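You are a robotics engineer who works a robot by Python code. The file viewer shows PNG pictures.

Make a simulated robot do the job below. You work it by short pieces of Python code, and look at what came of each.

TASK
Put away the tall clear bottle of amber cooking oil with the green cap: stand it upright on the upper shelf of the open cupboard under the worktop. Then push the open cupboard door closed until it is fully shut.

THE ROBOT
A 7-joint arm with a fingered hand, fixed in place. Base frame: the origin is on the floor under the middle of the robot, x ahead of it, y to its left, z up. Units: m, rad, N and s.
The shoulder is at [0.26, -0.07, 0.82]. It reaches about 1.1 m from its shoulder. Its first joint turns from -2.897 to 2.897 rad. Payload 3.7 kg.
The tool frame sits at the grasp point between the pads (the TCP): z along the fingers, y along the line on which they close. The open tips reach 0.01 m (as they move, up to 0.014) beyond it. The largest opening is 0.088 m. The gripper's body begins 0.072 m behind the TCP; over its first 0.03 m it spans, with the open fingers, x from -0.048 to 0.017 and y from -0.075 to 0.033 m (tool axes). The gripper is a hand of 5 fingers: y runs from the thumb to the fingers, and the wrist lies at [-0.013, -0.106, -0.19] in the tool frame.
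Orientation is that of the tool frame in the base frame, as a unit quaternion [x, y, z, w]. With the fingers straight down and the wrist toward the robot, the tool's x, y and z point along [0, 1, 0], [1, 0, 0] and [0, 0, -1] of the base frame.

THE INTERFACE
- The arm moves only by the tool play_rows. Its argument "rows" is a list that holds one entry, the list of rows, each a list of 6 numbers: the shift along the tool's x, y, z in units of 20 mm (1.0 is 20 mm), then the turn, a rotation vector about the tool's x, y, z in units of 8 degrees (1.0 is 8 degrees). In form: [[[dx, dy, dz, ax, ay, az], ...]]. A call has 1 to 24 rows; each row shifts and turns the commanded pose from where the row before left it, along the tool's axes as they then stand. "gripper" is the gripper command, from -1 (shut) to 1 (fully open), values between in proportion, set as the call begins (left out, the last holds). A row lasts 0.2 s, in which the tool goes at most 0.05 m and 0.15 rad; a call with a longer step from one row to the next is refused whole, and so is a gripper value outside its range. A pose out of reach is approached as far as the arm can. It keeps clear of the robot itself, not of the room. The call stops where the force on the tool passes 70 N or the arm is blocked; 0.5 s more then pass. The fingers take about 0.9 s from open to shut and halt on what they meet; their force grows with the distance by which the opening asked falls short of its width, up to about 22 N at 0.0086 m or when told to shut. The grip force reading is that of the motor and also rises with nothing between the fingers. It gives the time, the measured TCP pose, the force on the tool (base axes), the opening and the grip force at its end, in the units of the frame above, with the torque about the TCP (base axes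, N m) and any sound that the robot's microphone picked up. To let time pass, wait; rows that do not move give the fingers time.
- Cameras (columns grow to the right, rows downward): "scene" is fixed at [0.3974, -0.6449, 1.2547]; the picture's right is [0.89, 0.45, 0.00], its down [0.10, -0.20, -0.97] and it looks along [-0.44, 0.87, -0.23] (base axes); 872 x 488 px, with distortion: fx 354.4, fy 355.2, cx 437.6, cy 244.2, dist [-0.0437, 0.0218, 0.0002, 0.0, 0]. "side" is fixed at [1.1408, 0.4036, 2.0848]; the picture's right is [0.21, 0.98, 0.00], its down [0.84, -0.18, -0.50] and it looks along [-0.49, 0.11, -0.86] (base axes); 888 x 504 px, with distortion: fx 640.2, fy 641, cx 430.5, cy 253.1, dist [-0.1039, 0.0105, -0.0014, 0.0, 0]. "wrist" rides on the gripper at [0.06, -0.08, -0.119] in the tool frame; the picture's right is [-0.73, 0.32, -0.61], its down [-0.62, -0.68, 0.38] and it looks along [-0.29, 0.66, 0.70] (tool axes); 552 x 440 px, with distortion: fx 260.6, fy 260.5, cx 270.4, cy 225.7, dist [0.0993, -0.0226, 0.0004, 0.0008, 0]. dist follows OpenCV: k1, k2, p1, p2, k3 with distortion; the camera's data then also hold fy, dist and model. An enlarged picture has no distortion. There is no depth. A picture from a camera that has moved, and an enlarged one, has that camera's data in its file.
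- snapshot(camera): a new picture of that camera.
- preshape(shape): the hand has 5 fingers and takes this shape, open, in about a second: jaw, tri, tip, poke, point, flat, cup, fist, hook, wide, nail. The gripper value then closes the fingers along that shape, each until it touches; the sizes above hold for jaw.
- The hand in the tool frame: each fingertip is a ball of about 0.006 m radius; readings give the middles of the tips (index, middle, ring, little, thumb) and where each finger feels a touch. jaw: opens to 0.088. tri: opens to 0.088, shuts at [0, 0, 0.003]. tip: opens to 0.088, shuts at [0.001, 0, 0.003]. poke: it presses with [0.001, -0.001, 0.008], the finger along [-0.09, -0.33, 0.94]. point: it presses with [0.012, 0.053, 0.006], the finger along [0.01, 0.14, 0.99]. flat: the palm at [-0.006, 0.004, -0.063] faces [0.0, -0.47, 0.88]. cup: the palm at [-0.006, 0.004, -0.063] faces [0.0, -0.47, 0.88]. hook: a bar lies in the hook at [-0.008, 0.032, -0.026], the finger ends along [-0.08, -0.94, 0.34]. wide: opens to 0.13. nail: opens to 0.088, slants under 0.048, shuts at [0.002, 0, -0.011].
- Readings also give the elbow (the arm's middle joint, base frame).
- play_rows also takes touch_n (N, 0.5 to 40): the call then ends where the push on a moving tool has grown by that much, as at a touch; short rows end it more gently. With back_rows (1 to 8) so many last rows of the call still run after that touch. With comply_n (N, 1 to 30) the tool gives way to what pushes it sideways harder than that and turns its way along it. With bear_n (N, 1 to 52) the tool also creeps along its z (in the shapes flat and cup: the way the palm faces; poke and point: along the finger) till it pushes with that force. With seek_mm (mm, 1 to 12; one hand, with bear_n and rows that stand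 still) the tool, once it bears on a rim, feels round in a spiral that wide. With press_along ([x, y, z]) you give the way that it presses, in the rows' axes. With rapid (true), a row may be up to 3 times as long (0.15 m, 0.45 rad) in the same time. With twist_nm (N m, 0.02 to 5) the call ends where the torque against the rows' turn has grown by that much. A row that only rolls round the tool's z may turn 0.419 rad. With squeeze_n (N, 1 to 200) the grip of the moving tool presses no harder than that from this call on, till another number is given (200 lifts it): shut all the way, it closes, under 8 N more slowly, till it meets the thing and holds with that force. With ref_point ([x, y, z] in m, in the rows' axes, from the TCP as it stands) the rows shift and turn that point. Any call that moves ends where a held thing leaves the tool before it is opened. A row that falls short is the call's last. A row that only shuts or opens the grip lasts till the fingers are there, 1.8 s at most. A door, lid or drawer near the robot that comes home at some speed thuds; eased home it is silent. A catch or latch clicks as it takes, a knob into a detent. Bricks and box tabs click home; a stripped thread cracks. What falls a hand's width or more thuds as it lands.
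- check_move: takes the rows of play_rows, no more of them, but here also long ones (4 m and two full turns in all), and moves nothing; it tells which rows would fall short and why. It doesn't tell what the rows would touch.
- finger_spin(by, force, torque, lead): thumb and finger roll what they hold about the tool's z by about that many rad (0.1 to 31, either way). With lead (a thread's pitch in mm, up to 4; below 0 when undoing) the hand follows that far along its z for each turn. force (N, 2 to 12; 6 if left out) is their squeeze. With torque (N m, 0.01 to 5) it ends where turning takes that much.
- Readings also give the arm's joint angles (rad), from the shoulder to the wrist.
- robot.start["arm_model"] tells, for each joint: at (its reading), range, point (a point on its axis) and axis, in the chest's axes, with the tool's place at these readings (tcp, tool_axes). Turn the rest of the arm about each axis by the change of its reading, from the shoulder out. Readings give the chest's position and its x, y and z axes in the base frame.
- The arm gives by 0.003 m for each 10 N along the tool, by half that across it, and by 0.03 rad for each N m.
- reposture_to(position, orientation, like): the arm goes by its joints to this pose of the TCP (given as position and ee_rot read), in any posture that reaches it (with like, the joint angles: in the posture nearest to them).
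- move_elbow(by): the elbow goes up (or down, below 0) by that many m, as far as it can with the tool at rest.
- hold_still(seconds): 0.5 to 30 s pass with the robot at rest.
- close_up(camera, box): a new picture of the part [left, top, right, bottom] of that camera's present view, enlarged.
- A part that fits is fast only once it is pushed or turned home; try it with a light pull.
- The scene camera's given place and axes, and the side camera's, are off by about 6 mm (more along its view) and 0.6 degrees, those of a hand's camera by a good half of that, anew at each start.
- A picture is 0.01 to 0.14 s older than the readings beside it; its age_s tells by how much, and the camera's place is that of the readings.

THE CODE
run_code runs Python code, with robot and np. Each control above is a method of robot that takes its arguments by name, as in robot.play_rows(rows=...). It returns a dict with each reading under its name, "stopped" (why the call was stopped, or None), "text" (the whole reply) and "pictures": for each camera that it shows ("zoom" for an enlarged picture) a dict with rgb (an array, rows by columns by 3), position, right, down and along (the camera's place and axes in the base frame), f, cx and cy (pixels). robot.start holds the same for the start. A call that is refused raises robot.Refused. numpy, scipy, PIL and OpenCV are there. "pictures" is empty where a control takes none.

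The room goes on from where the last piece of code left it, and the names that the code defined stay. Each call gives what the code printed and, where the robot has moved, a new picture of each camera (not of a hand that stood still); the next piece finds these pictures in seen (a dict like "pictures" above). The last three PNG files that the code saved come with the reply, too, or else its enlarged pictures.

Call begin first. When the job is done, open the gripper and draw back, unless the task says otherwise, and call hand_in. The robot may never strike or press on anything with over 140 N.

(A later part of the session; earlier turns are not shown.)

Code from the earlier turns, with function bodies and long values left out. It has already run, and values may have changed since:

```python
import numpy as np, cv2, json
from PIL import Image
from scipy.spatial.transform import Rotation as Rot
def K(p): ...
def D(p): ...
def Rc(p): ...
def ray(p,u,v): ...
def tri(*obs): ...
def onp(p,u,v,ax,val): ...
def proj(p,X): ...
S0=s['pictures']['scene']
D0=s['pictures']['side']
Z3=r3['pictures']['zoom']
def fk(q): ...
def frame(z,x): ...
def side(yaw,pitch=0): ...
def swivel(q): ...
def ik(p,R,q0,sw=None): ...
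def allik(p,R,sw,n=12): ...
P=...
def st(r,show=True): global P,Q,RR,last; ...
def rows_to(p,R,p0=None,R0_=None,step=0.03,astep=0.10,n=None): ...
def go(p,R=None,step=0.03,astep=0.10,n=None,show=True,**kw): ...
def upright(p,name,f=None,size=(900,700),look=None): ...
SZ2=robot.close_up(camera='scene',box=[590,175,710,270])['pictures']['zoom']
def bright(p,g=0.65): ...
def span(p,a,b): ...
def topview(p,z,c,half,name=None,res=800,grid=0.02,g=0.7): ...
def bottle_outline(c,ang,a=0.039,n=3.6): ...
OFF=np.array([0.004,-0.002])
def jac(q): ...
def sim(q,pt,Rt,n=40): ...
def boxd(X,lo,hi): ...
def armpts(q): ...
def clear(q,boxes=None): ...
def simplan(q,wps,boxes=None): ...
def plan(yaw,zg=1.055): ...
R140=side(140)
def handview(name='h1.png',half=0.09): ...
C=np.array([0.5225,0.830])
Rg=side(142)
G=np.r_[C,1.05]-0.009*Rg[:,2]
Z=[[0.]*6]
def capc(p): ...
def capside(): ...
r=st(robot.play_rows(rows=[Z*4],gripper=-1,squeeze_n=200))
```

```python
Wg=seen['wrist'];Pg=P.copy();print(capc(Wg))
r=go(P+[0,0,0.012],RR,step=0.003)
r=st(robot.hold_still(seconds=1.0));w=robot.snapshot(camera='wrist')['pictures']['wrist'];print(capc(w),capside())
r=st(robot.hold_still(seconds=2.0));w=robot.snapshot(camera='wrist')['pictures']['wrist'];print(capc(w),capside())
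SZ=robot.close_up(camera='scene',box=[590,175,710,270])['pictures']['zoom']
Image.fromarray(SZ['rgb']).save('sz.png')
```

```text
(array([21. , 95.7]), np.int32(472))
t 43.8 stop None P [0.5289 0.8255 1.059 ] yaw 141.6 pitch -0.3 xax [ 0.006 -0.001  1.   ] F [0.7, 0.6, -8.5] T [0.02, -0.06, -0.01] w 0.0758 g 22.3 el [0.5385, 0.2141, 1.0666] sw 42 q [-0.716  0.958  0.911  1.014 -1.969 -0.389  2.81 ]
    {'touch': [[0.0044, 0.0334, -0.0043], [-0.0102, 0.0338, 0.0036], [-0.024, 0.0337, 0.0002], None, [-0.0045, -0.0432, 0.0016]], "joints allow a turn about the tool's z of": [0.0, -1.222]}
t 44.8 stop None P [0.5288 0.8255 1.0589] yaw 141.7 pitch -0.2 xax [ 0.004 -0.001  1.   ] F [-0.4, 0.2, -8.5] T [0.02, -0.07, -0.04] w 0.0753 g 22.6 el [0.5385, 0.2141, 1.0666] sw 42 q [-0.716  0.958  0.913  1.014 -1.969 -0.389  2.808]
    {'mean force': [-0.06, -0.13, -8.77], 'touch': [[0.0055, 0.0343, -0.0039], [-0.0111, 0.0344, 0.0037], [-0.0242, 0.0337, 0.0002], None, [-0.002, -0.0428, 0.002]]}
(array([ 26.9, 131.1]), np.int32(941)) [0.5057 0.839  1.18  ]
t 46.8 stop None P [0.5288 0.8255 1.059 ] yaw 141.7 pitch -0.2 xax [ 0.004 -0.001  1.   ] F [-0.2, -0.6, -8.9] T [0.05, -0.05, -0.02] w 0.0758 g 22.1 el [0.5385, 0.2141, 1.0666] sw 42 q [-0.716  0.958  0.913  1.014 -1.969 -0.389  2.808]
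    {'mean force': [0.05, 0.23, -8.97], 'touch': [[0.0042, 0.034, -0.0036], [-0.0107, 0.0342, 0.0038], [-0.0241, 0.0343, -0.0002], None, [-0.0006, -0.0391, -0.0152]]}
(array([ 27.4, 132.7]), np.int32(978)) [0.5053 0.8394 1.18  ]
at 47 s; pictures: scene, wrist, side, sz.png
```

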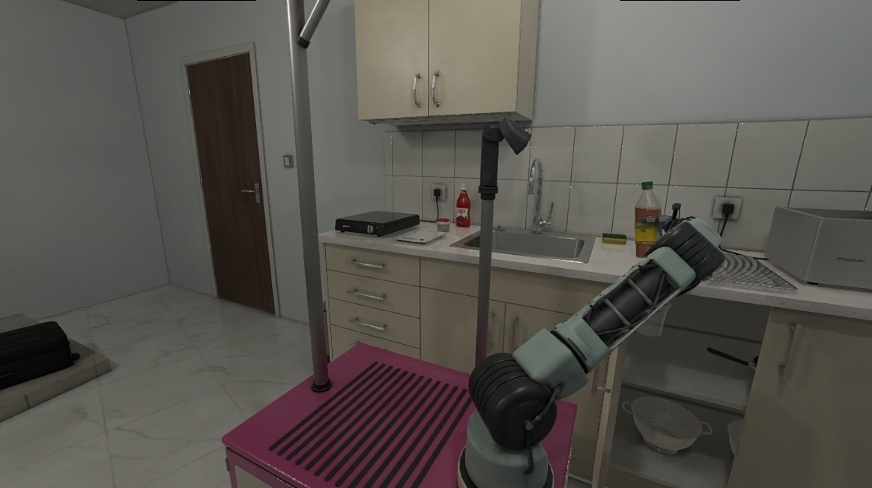

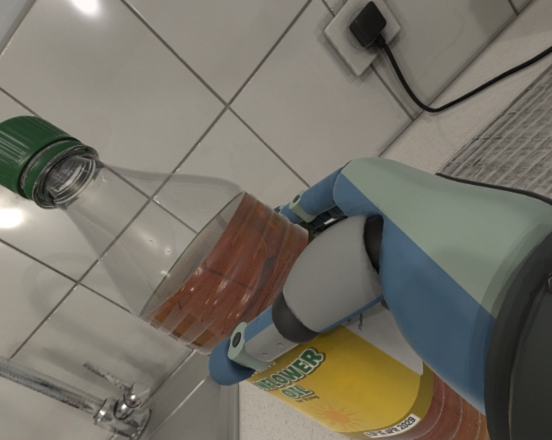

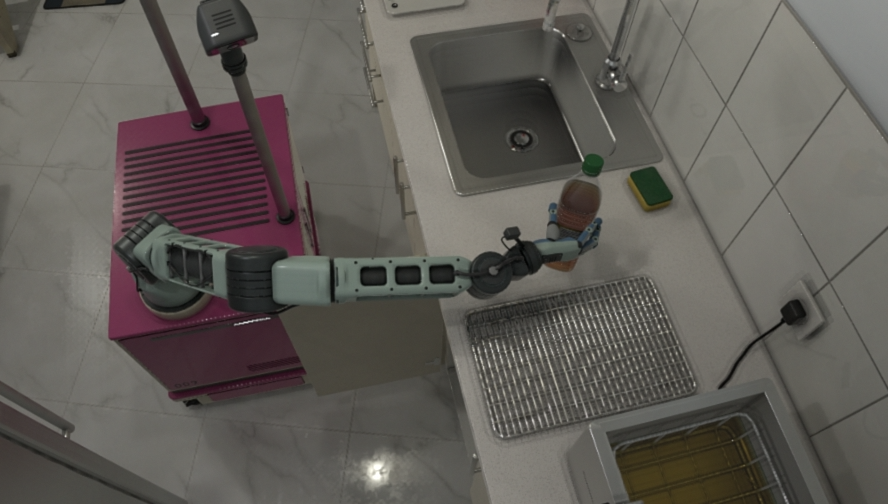

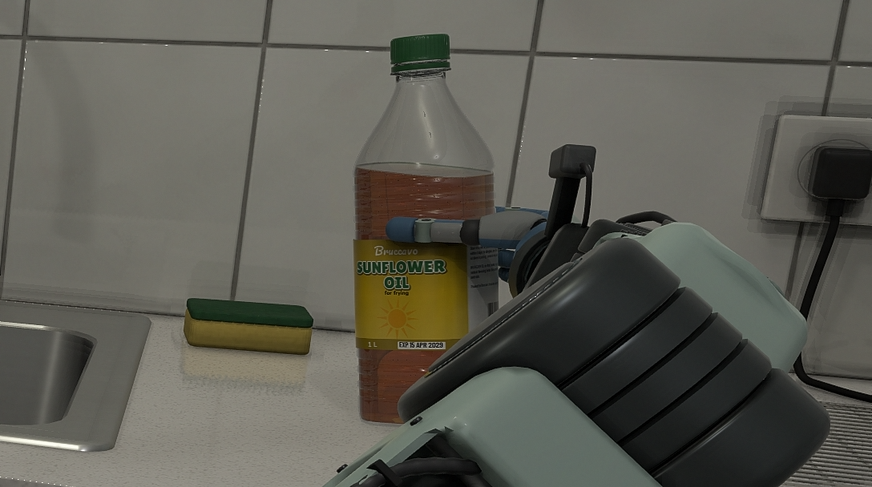

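```python
def capw():
    w=robot.snapshot(camera='wrist')['pictures']['wrist'];return capc(w)
r=go(P+[0,0,0.012],RR,step=0.003);print(capw(),capside())
for i in range(3):
    r=st(robot.hold_still(seconds=3.0));print(capw(),capside())
SZ=robot.close_up(camera='scene',box=[590,170,710,270])['pictures']['zoom']
Image.fromarray(SZ['rgb']).save('sz.png');handview()
```

```text
t 48.0 stop None P [0.5299 0.8266 1.0734] yaw 141.8 pitch -0.3 xax [ 0.004 -0.003  1.   ] F [-0.7, 0.1, -9.0] T [0.03, -0.06, 0.0] w 0.0759 g 21.8 el [0.5275, 0.2157, 1.0708] sw 40 q [-0.733  0.939  0.876  0.99  -1.981 -0.408  2.861]
    {'touch': [[0.0037, 0.0337, -0.0042], [-0.0116, 0.0338, 0.0037], [-0.0249, 0.0341, 0.0], None, [-0.0017, -0.043, 0.0019]], "joints allow a turn about the tool's z of": [0.0, -1.222]}
(array([ 28.4, 133.8]), np.int32(928)) [0.4957 0.8463 1.18  ]
t 51.0 stop None P [0.5303 0.8266 1.0731] yaw 141.6 pitch -0.3 xax [ 0.006 -0.001  1.   ] F [0.0, 0.1, -8.7] T [0.0, -0.06, -0.01] w 0.0759 g 21.9 el [0.5275, 0.2157, 1.0708] sw 40 q [-0.733  0.939  0.876  0.99  -1.981 -0.407  2.861]
    {'mean force': [0.05, 0.05, -8.85], 'touch': [[0.0038, 0.0338, -0.0032], [-0.0111, 0.0337, 0.0033], [-0.0234, 0.0342, 0.0017], None, [-0.003, -0.0417, 0.0021]]}
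(array([ 29.2, 136.6]), np.int32(589)) [0.496  0.8464 1.18  ]
t 54.0 stop None P [0.5303 0.8266 1.073 ] yaw 141.6 pitch -0.3 xax [ 0.006 -0.001  1.   ] F [0.1, -0.6, -7.9] T [0.02, -0.06, 0.03] w 0.0767 g 21.9 el [0.5275, 0.2157, 1.0708] sw 40 q [-0.733  0.939  0.876  0.99  -1.981 -0.407  2.861]
    {'mean force': [-0.09, -0.05, -8.66], 'touch': [[0.0036, 0.0353, -0.0034], [-0.0108, 0.0341, 0.0054], [-0.0241, 0.0336, 0.0007], None, [-0.0022, -0.0419, 0.0021]]}
(array([ 30.6, 136.4]), np.int32(984)) [0.4959 0.8469 1.18  ]
t 57.0 stop None P [0.5303 0.8266 1.073 ] yaw 141.7 pitch -0.2 xax [ 0.004 -0.001  1.   ] F [-0.6, 0.0, -8.0] T [0.03, -0.02, 0.02] w 0.0769 g 21.6 el [0.5275, 0.2157, 1.0708] sw 40 q [-0.733  0.939  0.876  0.99  -1.981 -0.407  2.861]
    {'mean force': [0.02, 0.03, -8.7], 'touch': [[0.0035, 0.0351, -0.0035], [-0.0109, 0.0339, 0.0039], [-0.0253, 0.034, 0.0012], None, [-0.0017, -0.0414, 0.0034]]}
(array([ 32.2, 136.7]), np.int32(856)) [0.4962 0.848  1.18  ]
at 57 s; pictures: scene, wrist, side, sz.png, h1.png
```

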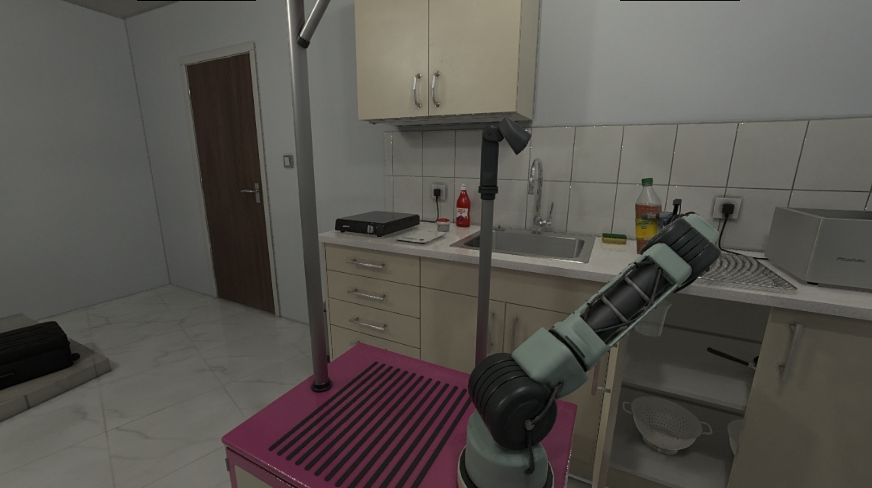

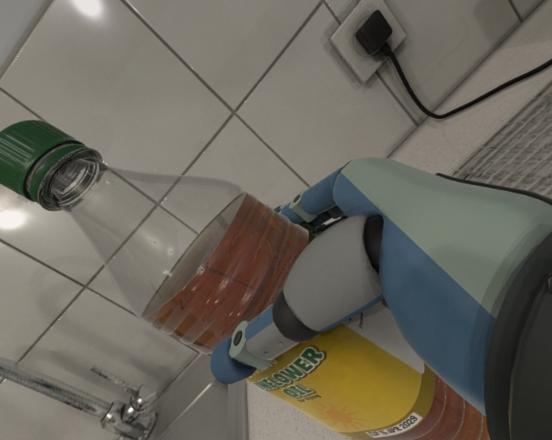

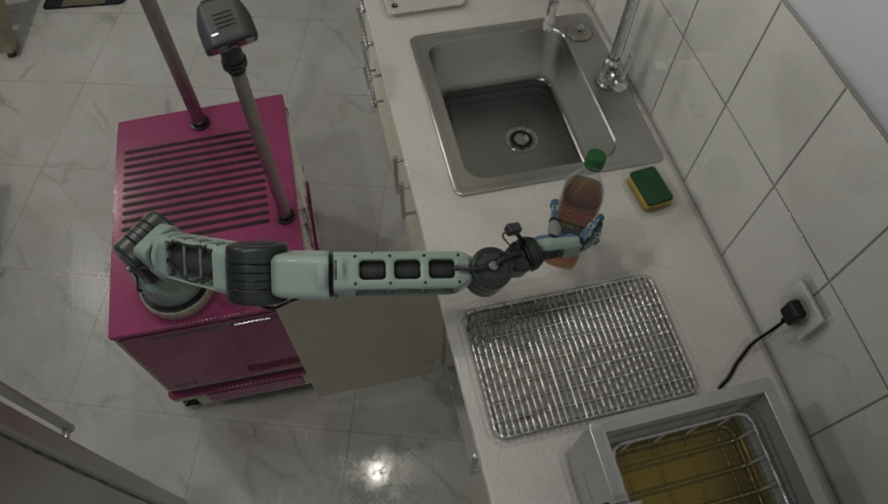

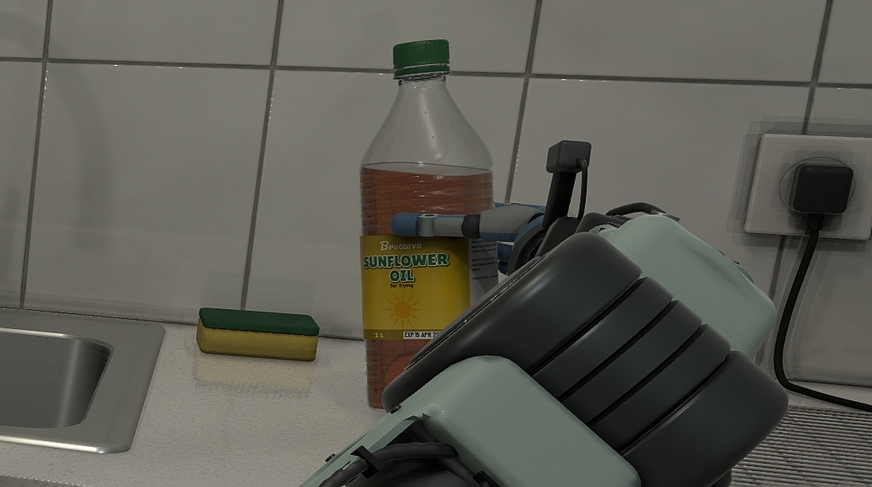

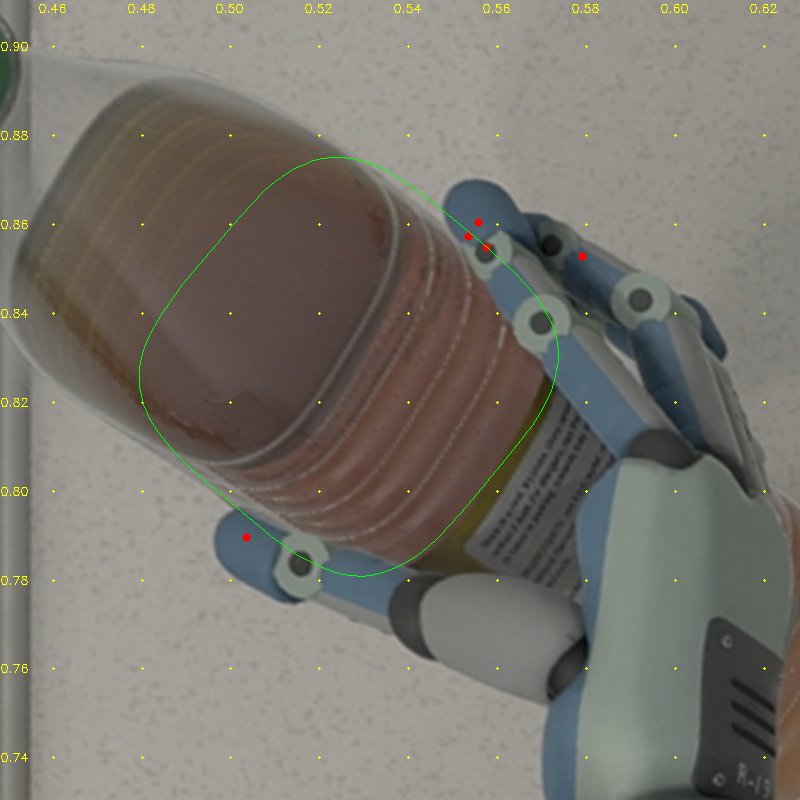

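```python
def gos(p,R=None,v=0.02,w=0.05,**kw):
    # smooth (ease in/out) straight move in one call
    R=RR if R is None else R;p=np.array(p,float);rv=Rot.from_matrix(RR.T@R).as_rotvec()
    n=int(np.clip(np.ceil(1.5*max(np.linalg.norm(p-P)/v,np.linalg.norm(rv)/w)),3,24))
    t=np.linspace(0,1,n+1);sg=3*t**2-2*t**3;rows=[]
    for a,b in zip(sg[:-1],sg[1:]):
        Rk=RR@Rot.from_rotvec(rv*a).as_matrix()
        rows.append([float(x) for x in list(Rk.T@(p-P)*(b-a)/0.02)+list(rv*(b-a)/np.radians(8))])
    return st(robot.play_rows(rows=[rows],**kw))
wps=[([0.55,0.60,1.085],side(136)),([0.64,0.43,1.09],side(112)),([0.65,0.43,0.705],side(112)),([0.64,0.72,0.70],side(112))]
simplan(Q,wps)
r=gos(*wps[0],v=0.025);print(capw())
```

```text
[0.55  0.6   1.085] [-0.03  0.81  1.42  1.74 -1.29 -0.25  2.02] sw 51 el [ 0.6  -0.02  1.14] {'door': 0.108, 'top': 0.083, 'fridge': 0.159, 'rdoor': 0.216} lim 0.19 minq6 0.18
[0.64 0.43 1.09] [ 0.5   0.37  1.4   2.08 -0.79 -0.56  1.88] sw 24 el [ 0.43 -0.12  1.25] {'door': 0.183, 'top': 0.111, 'fridge': 0.139, 'rdoor': 0.252} lim 0.49 minq6 0.28
[0.65  0.43  0.705] [-0.02  1.06  0.76  2.19 -0.76 -1.07  1.14] sw 39 el [ 0.68 -0.03  1.02] {'door': 0.091, 'top': 0.154, 'fridge': 0.114, 'rdoor': 0.235} lim 0.32 minq6 0.59
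[0.64 0.72 0.7 ] [-0.51  1.25  0.81  1.55 -0.48 -0.82  1.09] sw 44 el [0.64 0.18 0.94] {'door': 0.081, 'top': 0.106, 'fridge': 0.149, 'rdoor': 0.127} lim 0.40 minq6 0.82
t 60.1 stop None P [0.5511 0.5977 1.0845] yaw 136.4 pitch 0.0 xax [0.003 0.003 1.   ] F [1.0, 0.6, -8.7] T [0.05, -0.04, 0.0] w 0.0773 g 21.8 el [0.6073, -0.0224, 1.1311] sw 53 q [-0.017  0.833  1.449  1.738 -1.333 -0.225  2.051]
    {'touch': [[0.0043, 0.0362, -0.0014], [-0.0112, 0.0344, 0.0036], [-0.0255, 0.035, 0.0013], None, [-0.0016, -0.0416, 0.0037]], "joints allow a turn about the tool's z of": [0.0, -6.283]}
(array([ 37.2, 140.6]), np.int32(918))
at 60 s; pictures: scene, wrist, side
```

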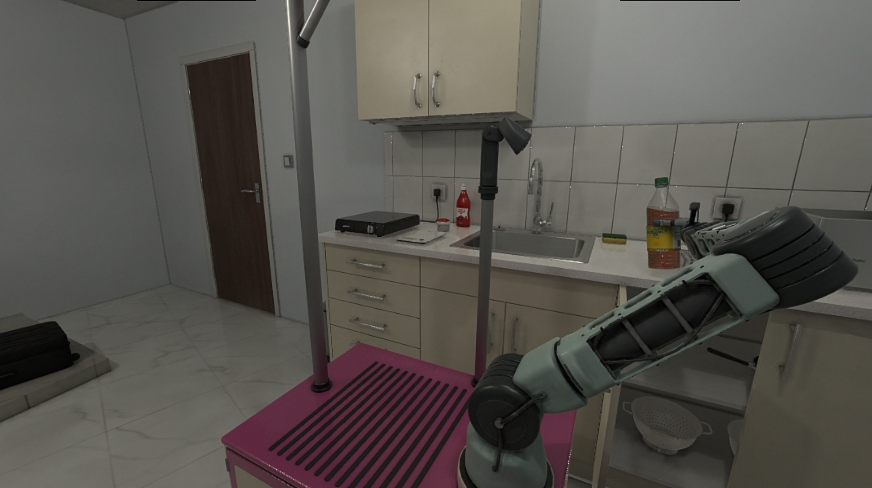

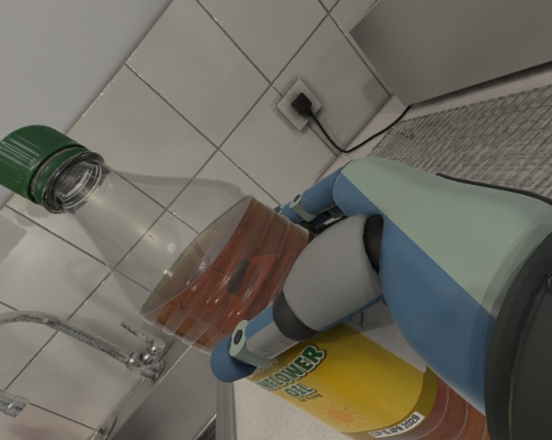

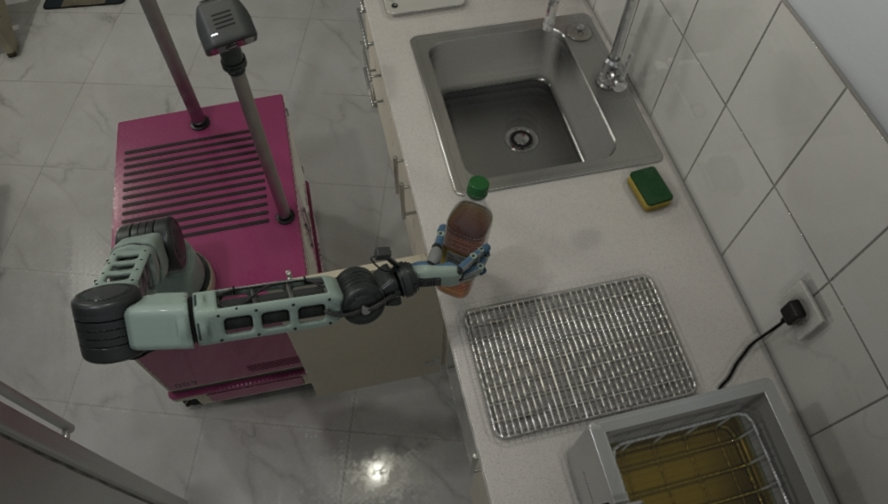

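```python
Wn=seen['wrist']
u,v=proj(D0,P)[0];DZ=robot.close_up(camera='side',box=[int(u-85),int(v-85),int(u+75),int(v+60)])['pictures']['zoom']
u,v=proj(S0,P)[0];SZ=robot.close_up(camera='scene',box=[int(u-70),int(v-55),int(u+60),int(v+55)])['pictures']['zoom']
im,px=topview(DZ,P[2]+0.035,P[:2]+0.0*RR[:2,2],0.09)
for t in P+np.array(last['fingertips'])@RR.T: cv2.circle(im,px(*(t[:2]+OFF)),4,(255,0,0),-1)
cv2.circle(im,px(*(P[:2]+OFF)),4,(0,255,0),-1)
Image.fromarray(im).save('h1.png');Image.fromarray(SZ['rgb']).save('sz.png')
cs,_=capc(DZ);cc,_=capc(SZ);X,e=tri((DZ,*cs),(SZ,*cc));print(X,e,'tool',RR.T@(X-P))
X0,e=tri((Z3,*capc(Z3)[0]),(SZ2,*capc(dict(rgb=SZ2['rgb'][:150]))[0]));print(X0,e,'tool at grasp',side(141.6).T@(X0-Pg))
a=np.asarray(Wg['rgb']);b=np.asarray(Wn['rgb']);Image.fromarray(cv2.resize(np.hstack([a[150:,100:],b[150:,100:]]),None,fx=1.6,fy=1.6,interpolation=cv2.INTER_CUBIC)).save('cmp.png')
```

```text
[0.5198 0.6202 1.2018] [0.0046, 0.0046] tool [ 0.1173 -0.0058  0.0382]
[0.5385 0.943  1.1615] [0.0171, 0.0171] tool at grasp [0.1112 0.098  0.0665]
at 60 s; pictures: h1.png, sz.png, cmp.png
```

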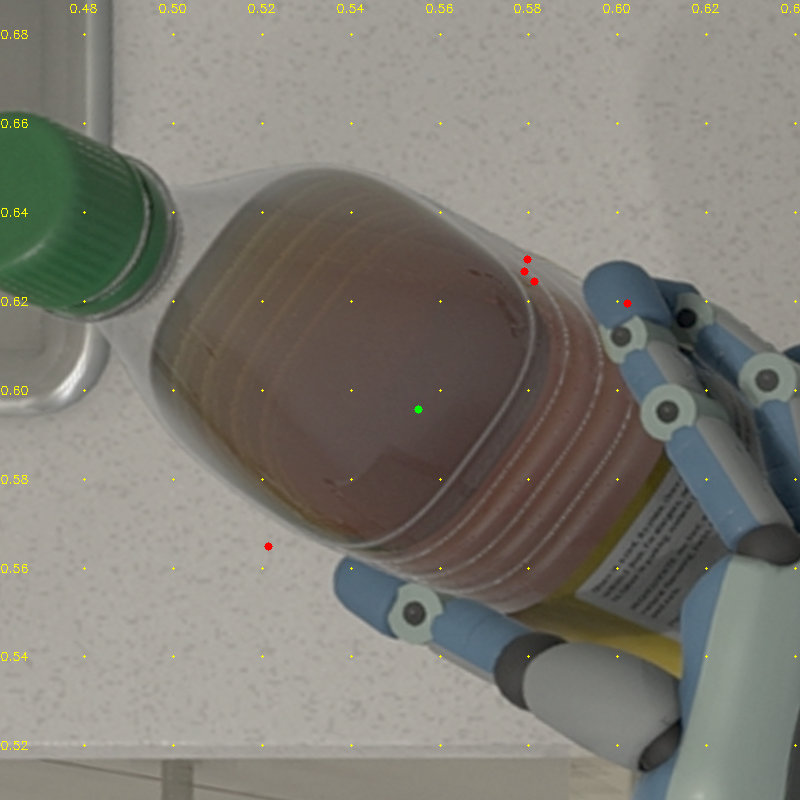

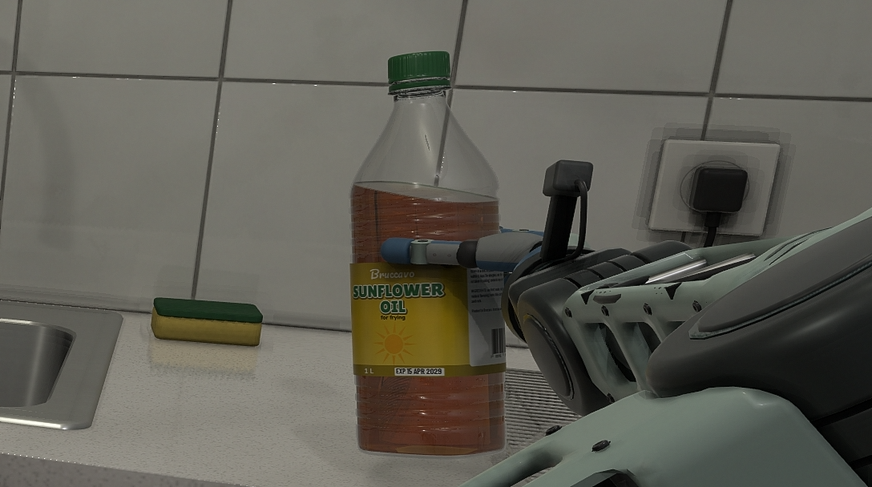

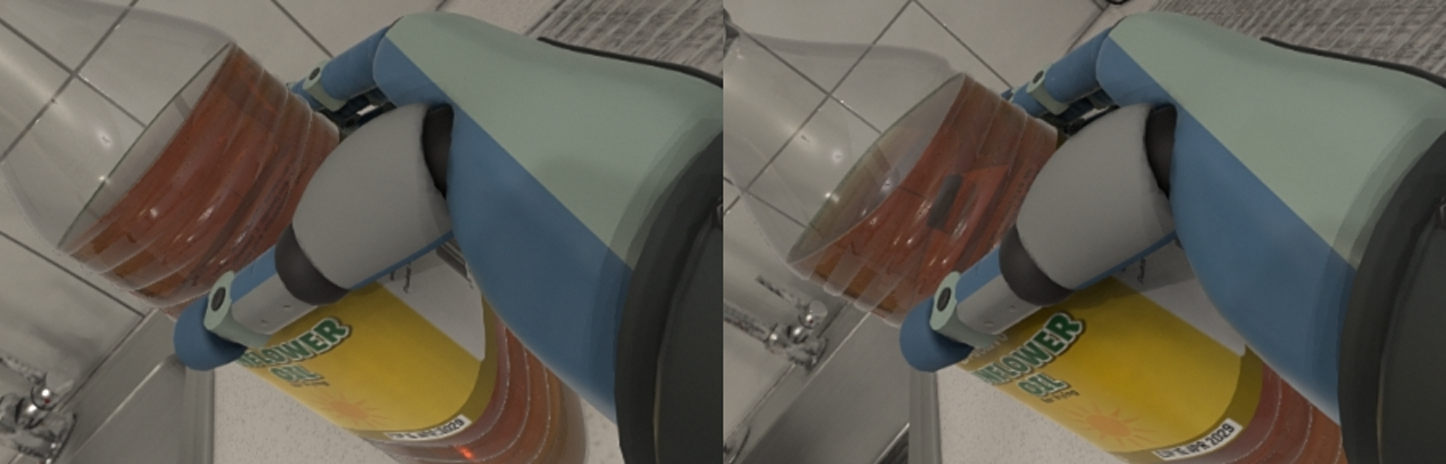

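```python
wps=[([0.64,0.43,1.085],side(112)),([0.65,0.43,0.707],side(112)),([0.64,0.72,0.705],side(112))]
simplan(Q,wps)
r=gos(*wps[0],v=0.016,w=0.035);print(capw())
```

```text
[0.64  0.43  1.085] [ 0.49  0.38  1.4   2.08 -0.78 -0.56  1.86] sw 25 el [ 0.44 -0.12  1.25] {'door': 0.183, 'top': 0.114, 'fridge': 0.134, 'rdoor': 0.254} lim 0.48 minq6 0.25
[0.65  0.43  0.707] [-0.02  1.06  0.76  2.19 -0.75 -1.07  1.14] sw 39 el [ 0.68 -0.03  1.02] {'door': 0.091, 'top': 0.154, 'fridge': 0.113, 'rdoor': 0.235} lim 0.32 minq6 0.60
[0.64  0.72  0.705] [-0.51  1.24  0.81  1.56 -0.47 -0.81  1.09] sw 44 el [0.64 0.18 0.95] {'door': 0.083, 'top': 0.102, 'fridge': 0.147, 'rdoor': 0.127} lim 0.39 minq6 0.81
t 64.2 stop None P [0.64   0.4303 1.0853] yaw 111.8 pitch -0.5 xax [ 0.003 -0.007  1.   ] F [0.6, -0.1, -8.8] T [0.07, -0.03, -0.01] w 0.0775 g 22.1 el [0.4308, -0.1164, 1.2523] sw 24 q [ 0.489  0.368  1.398  2.087 -0.763 -0.574  1.862]
    {'touch': [[0.0041, 0.0359, -0.0021], [-0.011, 0.0351, 0.0047], [-0.0252, 0.0352, 0.0018], None, [-0.002, -0.0401, 0.0024]], "joints allow a turn about the tool's z of": [3.316, -5.585]}
(array([ 15.1, 175.3]), np.int32(1024))
at 64 s; pictures: scene, wrist, side
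```

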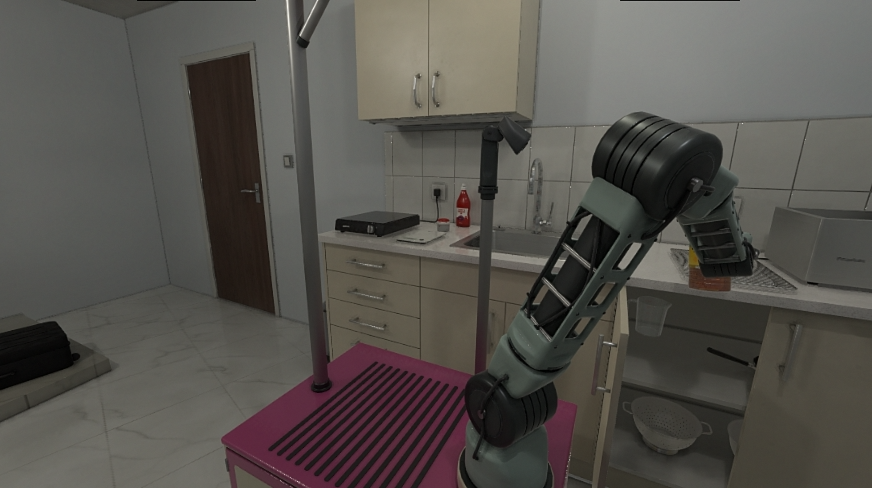

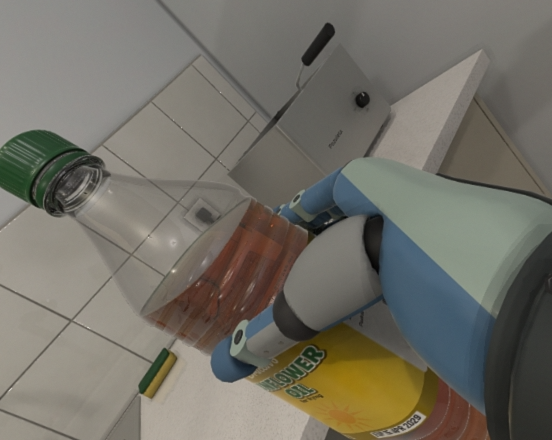

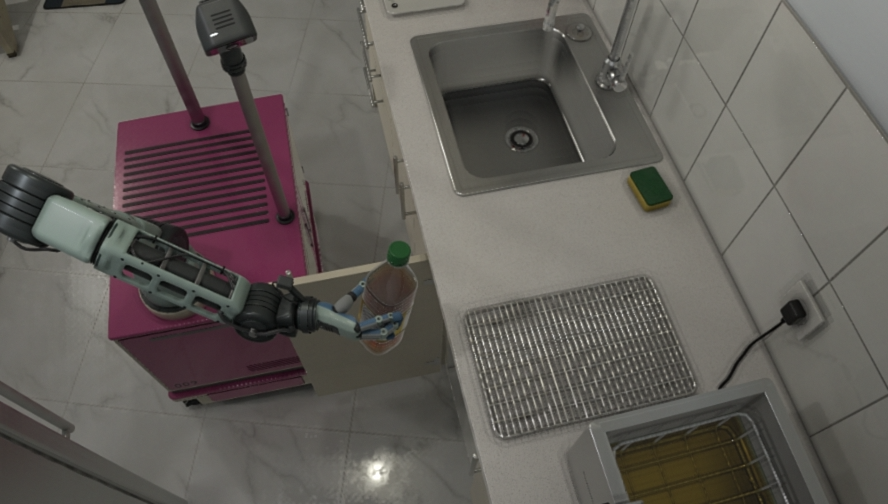

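```python
r=gos([0.65,0.43,0.707],side(112),v=0.025)
Wn=robot.snapshot(camera='wrist')['pictures']['wrist']
U8=upright(bright(Wn),'u8.png',f=420,size=(1000,900),look=[0.68,0.6,0.72])
u,v=proj(D0,P)[0];DZ=robot.close_up(camera='side',box=[int(u-90),int(v-85),int(u+110),int(v+60)])['pictures']['zoom']
u,v=proj(S0,P)[0];SZ=robot.close_up(camera='scene',box=[int(u-110),int(v-90),int(u+100),int(v+80)])['pictures']['zoom']
Image.fromarray(bright(DZ)['rgb']).save('h1.png');Image.fromarray(bright(SZ)['rgb']).save('sz.png')
```

```text
t 69.2 stop None P [0.6499 0.427  0.7073] yaw 111.9 pitch 0.3 xax [-0.002  0.005  1.   ] F [0.0, 0.7, -8.2] T [0.02, 0.0, 0.01] w 0.0774 g 21.9 el [0.6804, -0.038, 1.0244] sw 39 q [-0.01   1.052  0.768  2.204 -0.747 -1.07   1.127]
    {'touch': [[0.004, 0.0361, -0.0002], [-0.0114, 0.0351, 0.005], [-0.0245, 0.035, 0.0008], None, [-0.0028, -0.0411, 0.0027]], "joints allow a turn about the tool's z of": [4.189, -5.76]}
at 69 s; pictures: scene, wrist, side, u8.png, h1.png, sz.png
```

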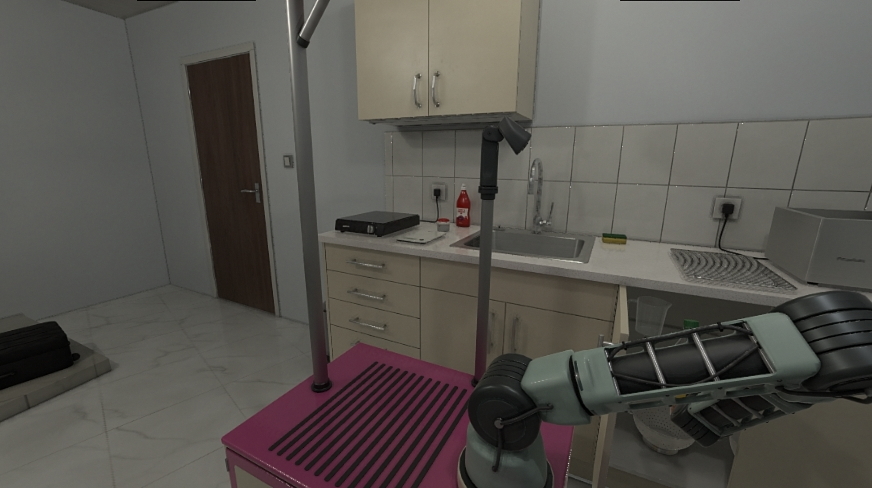

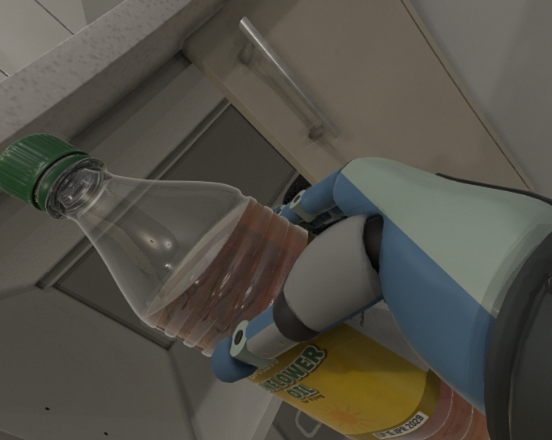

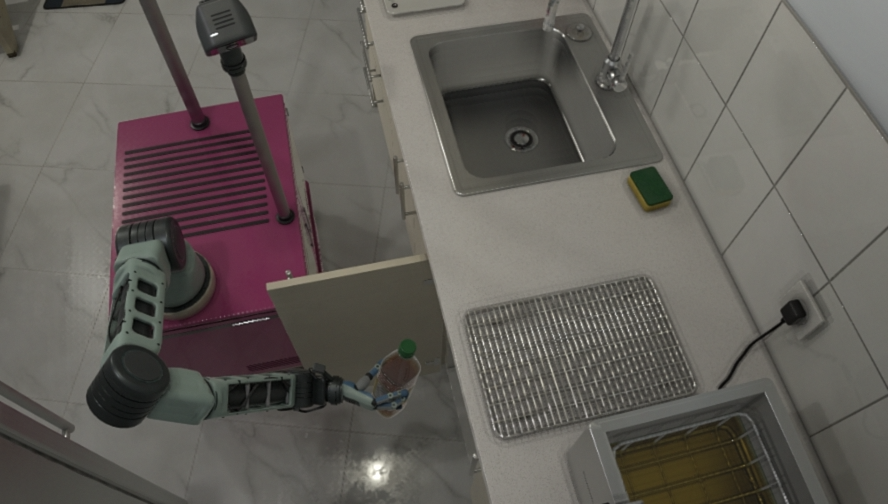

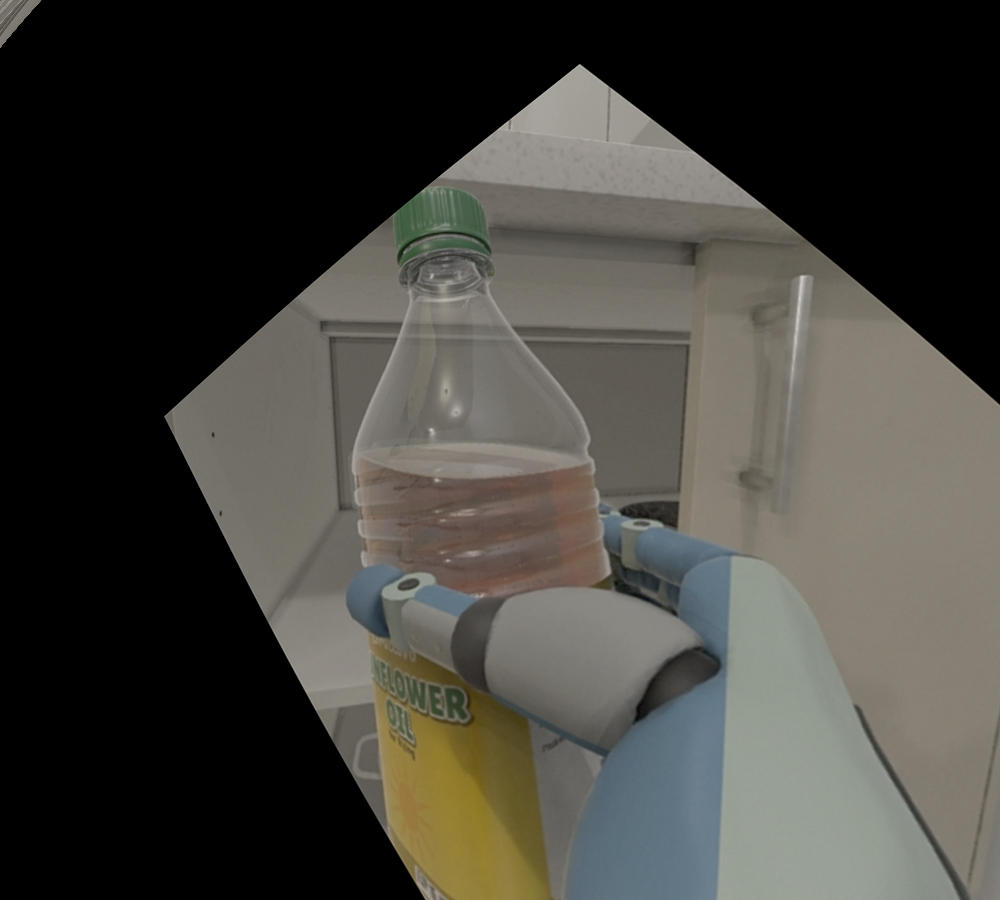

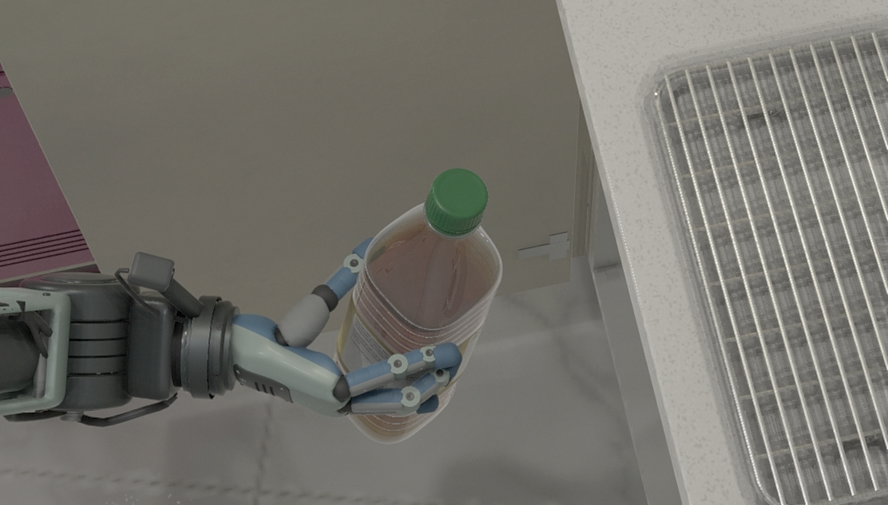

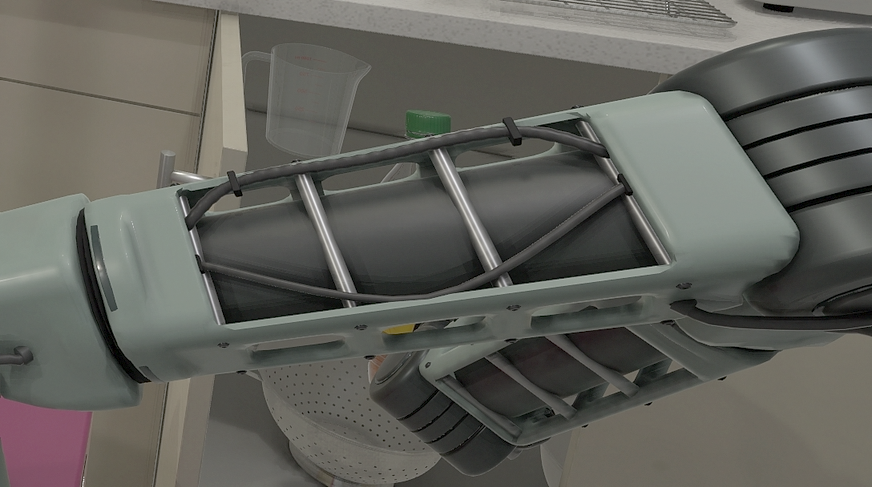

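```python
X,e=tri((DZ,461,190),(SZ,428,113));print('cap top',X,e,RR.T@(X-P))
X,e=tri((DZ,461,190),(SZ,428,113),(U8,440,200));print('cap top',X,e,RR.T@(X-P))
print('rail',onp(U8,600,256,1,0.572),onp(U8,600,236,1,0.572),'shelf',onp(U8,340,690,2,0.535),onp(U8,340,690,1,0.603))
Xt=RR.T@(X-P)
if X[2]<0.848:
    r=go([0.645,0.56,0.708],side(112),step=0.005,touch_n=3)
    Wn=robot.snapshot(camera='wrist')['pictures']['wrist']
    U9=upright(bright(Wn),'u8.png',f=420,size=(1000,900),look=P+[0.02,0.1,0.02])
    SZ=robot.close_up(camera='scene',box=[600,280,810,450])['pictures']['zoom'];Image.fromarray(bright(SZ)['rgb']).save('sz.png')
```

```text
cap top [0.6267 0.4694 0.8285] [0.0069, 0.0069] [ 0.1214 -0.0057  0.0474]
cap top [0.6282 0.466  0.8344] [0.0074, 0.0088, 0.0051] [ 0.1273 -0.0056  0.0436]
rail [0.7442 0.572  0.8562] [0.7437 0.572  0.869 ] shelf [0.5538 0.6015 0.535 ] [0.5535 0.603  0.5339]
t 74.5 stop None P [0.6465 0.5458 0.7064] yaw 111.9 pitch -0.1 xax [ 0.002 -0.002  1.   ] F [0.2, 0.4, -8.2] T [0.01, -0.05, 0.02] w 0.0772 g 22.0 el [0.6773, 0.0505, 0.9955] sw 42 q [-0.211  1.124  0.812  1.99  -0.595 -0.997  1.091]
    {'touch': [[0.0036, 0.0368, -0.0021], [-0.0112, 0.0347, 0.0041], [-0.0244, 0.0352, 0.0015], None, [-0.0019, -0.0408, 0.0032]], "joints allow a turn about the tool's z of": [4.014, -5.061]}
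t 75.5 stop None P [0.6459 0.5614 0.7076] yaw 112.4 pitch -0.1 xax [ 0.001 -0.001  1.   ] F [0.0, -0.4, -8.9] T [-0.01, -0.07, 0.01] w 0.0772 g 22.0 el [0.6775, 0.0633, 0.9947] sw 42 q [-0.239  1.126  0.806  1.957 -0.592 -0.981  1.105]
    {'touch': [[0.0039, 0.036, -0.0006], [-0.0111, 0.0353, 0.0046], [-0.0243, 0.0352, 0.0008], None, [-0.0018, -0.0418, 0.0031]], "joints allow a turn about the tool's z of": [4.014, -5.061]}
at 75 s; pictures: scene, wrist, side, u8.png, sz.png
```

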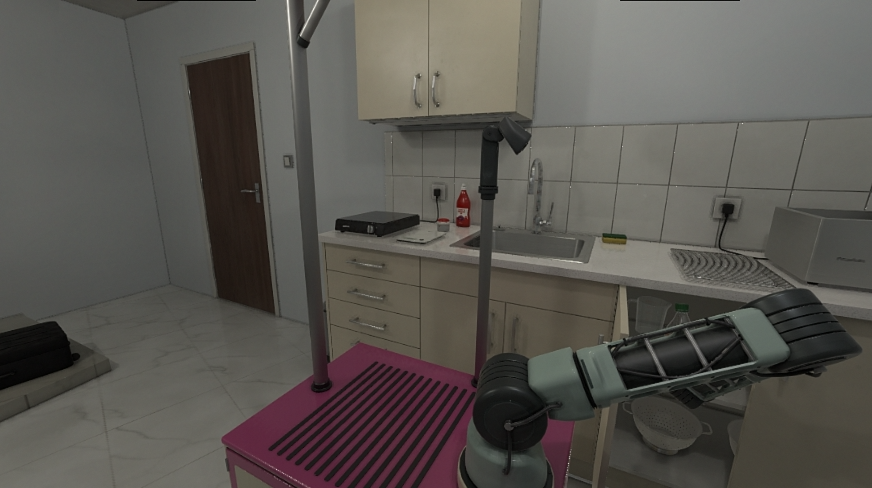

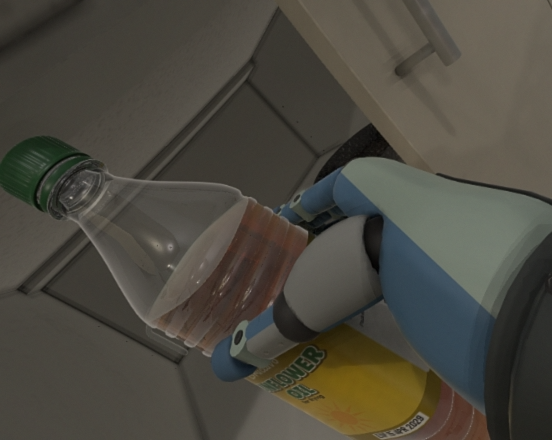

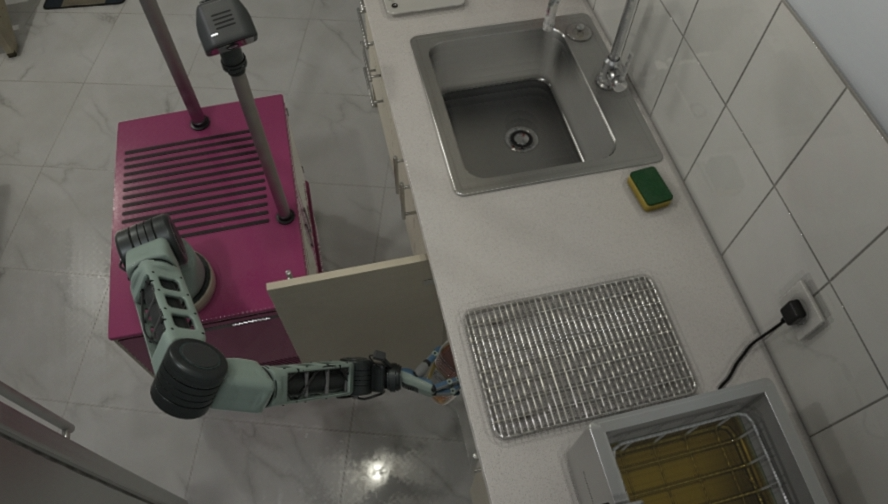

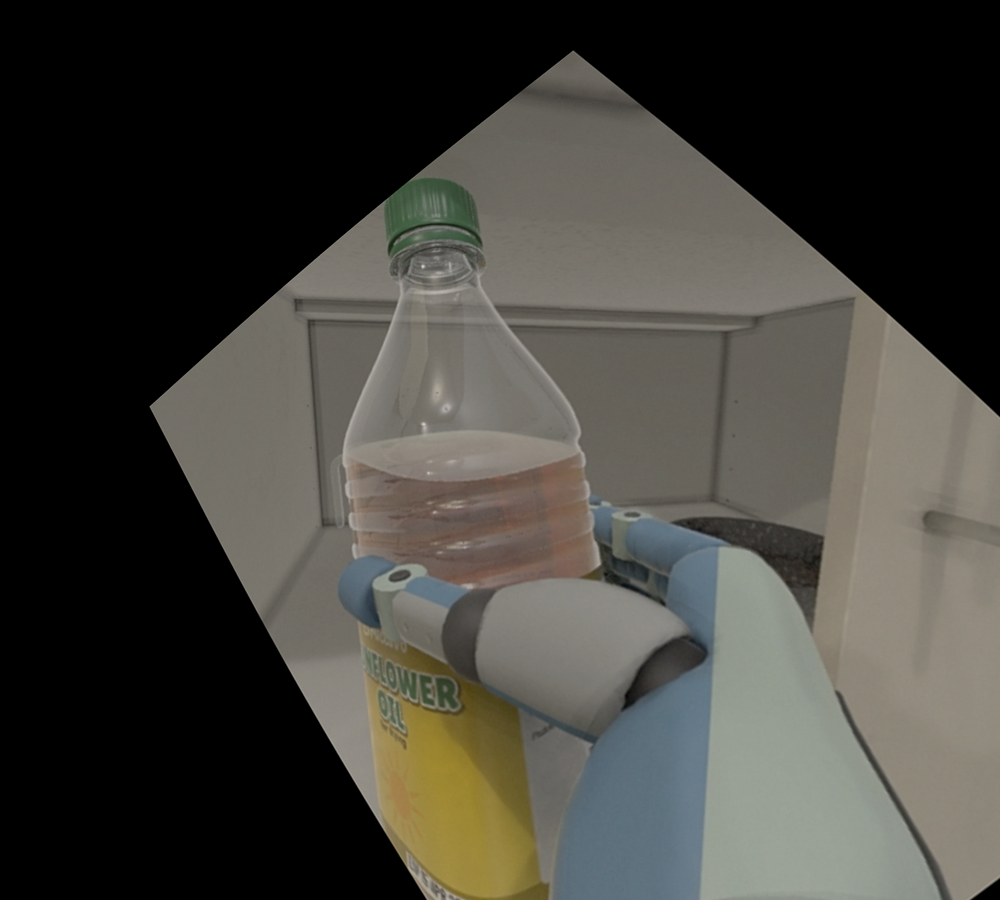

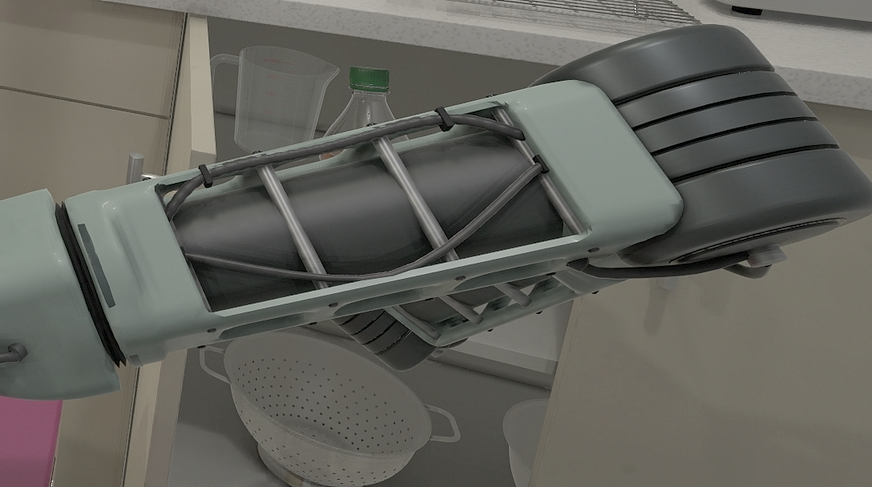

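```python
r=go([0.64,0.655,0.708],side(112),step=0.005,touch_n=3)
if not r['stopped']: r=go([0.635,0.735,0.706],side(112),step=0.005,touch_n=3)
if not r['stopped']:
    r=go([0.635,0.735,0.672],side(112),step=0.002,touch_n=2.5);print(r['text'])
    r=st(robot.hold_still(seconds=0.5))
Wn=robot.snapshot(camera='wrist')['pictures']['wrist']
U9=upright(bright(Wn),'u8.png',f=420,size=(1000,900),look=P+[0.02,0.1,0.02])
SZ=robot.close_up(camera='scene',box=[600,280,810,450])['pictures']['zoom'];Image.fromarray(bright(SZ)['rgb']).save('sz.png')
```

```text
t 79.9 stop None P [0.6388 0.6556 0.706 ] yaw 111.9 pitch 0.1 xax [-0.001  0.001  1.   ] F [0.7, 0.1, -9.4] T [-0.01, -0.02, -0.01] w 0.0772 g 22.1 el [0.6601, 0.1305, 0.9682] sw 44 q [-0.398  1.187  0.822  1.744 -0.494 -0.895  1.073]
    {'touch': [[0.0048, 0.0361, -0.0012], [-0.0107, 0.0355, 0.0049], [-0.0236, 0.0346, 0.0015], None, [-0.0018, -0.0413, 0.0023]], "joints allow a turn about the tool's z of": [3.665, -5.236]}
t 84.3 stop None P [0.6374 0.7349 0.7077] yaw 111.9 pitch 0.1 xax [-0.001  0.001  1.   ] F [0.0, 0.4, -8.3] T [0.03, -0.05, 0.01] w 0.0772 g 21.9 el [0.6326, 0.1853, 0.9411] sw 45 q [-0.531  1.243  0.82   1.524 -0.449 -0.796  1.079]
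    {'touch': [[0.0039, 0.035, -0.0003], [-0.0093, 0.0346, 0.0043], [-0.0251, 0.0351, 0.001], None, [-0.002, -0.0411, 0.0033]], "joints allow a turn about the tool's z of": [3.316, -5.236]}
t 88.4 stop stopped in row 18: the force on the tool changed by as much as was asked; the commanded pose now lies on the row's line, as far along as the tool got P [0.6318 0.7367 0.6774] yaw 111.9 pitch 0.1 xax [-0.001  0.001  1.   ] F [1.0, -0.4, -7.8] T [0.01, -0.05, 0.01] w 0.0775 g 22.0 el [0.6341, 0.1924, 0.9197] sw 46 q [-0.543  1.297  0.81   1.501 -0.478 -0.822  1.075]
    {'touch': [[0.0044, 0.0361, -0.0001], [-0.0101, 0.035, 0.0042], [-0.0246, 0.0349, 0.001], None, [-0.0007, -0.0411, 0.0032]], "joints allow a turn about the tool's z of": [3.316, -5.236], 'stopped in row 18': "the force on the tool changed by as much as was asked; the commanded pose now lies on the row's line, as far along as the tool got"}
clock: 88.4
position: [0.6318, 0.7367, 0.6774]
ee_rot: [0.396, 0.586, 0.396, -0.585]
wrist_force: [1.0, -0.4, -7.8]
wrist_torque: [0.01, -0.05, 0.01]
width: 0.0775
grip_force: 22.0
shape: wide
fingertips: [[0.004, 0.0406, 0.0051], [-0.0096, 0.0384, 0.0051], [-0.0238, 0.0394, 0.0016], [-0.0361, 0.0494, -0.0167], [-0.0014, -0.0452, 0.0034]]
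touch: [[0.0044, 0.0361, -0.0001], [-0.0101, 0.035, 0.0042], [-0.0246, 0.0349, 0.001], -, [-0.0007, -0.0411, 0.0032]]
joint angles: [-0.543, 1.297, 0.81, 1.501, -0.478, -0.822, 1.075]
elbow: [0.6341, 0.1924, 0.9197]
joints allow a turn about the tool's z of: [3.316, -5.236]
chest position: [0.2616, 0.0013, 0.8196]
chest axes: [[1.0, 0.0, -0.0014], [0.0, 1.0, -0.0011], [0.0014, 0.0011, 1.0]]
stopped in row 18: the force on the tool changed by as much as was asked; the commanded pose now lies on the row's line, as far along as the tool got
t 88.9 stop None P [0.6318 0.7367 0.6774] yaw 111.9 pitch 0.1 xax [-0.001  0.001  1.   ] F [-0.1, -0.5, -6.9] T [-0.01, -0.06, 0.0] w 0.0775 g 22.2 el [0.6341, 0.1924, 0.9197] sw 46 q [-0.543  1.297  0.81   1.501 -0.478 -0.822  1.075]
    {'mean force': [0.19, 0.1, -7.33], 'touch': [[0.0044, 0.0362, -0.0005], [-0.0107, 0.0349, 0.0039], [-0.0244, 0.0347, 0.0013], None, [-0.0009, -0.0401, 0.0035]]}
at 89 s; pictures: scene, wrist, side, u8.png, sz.png
```

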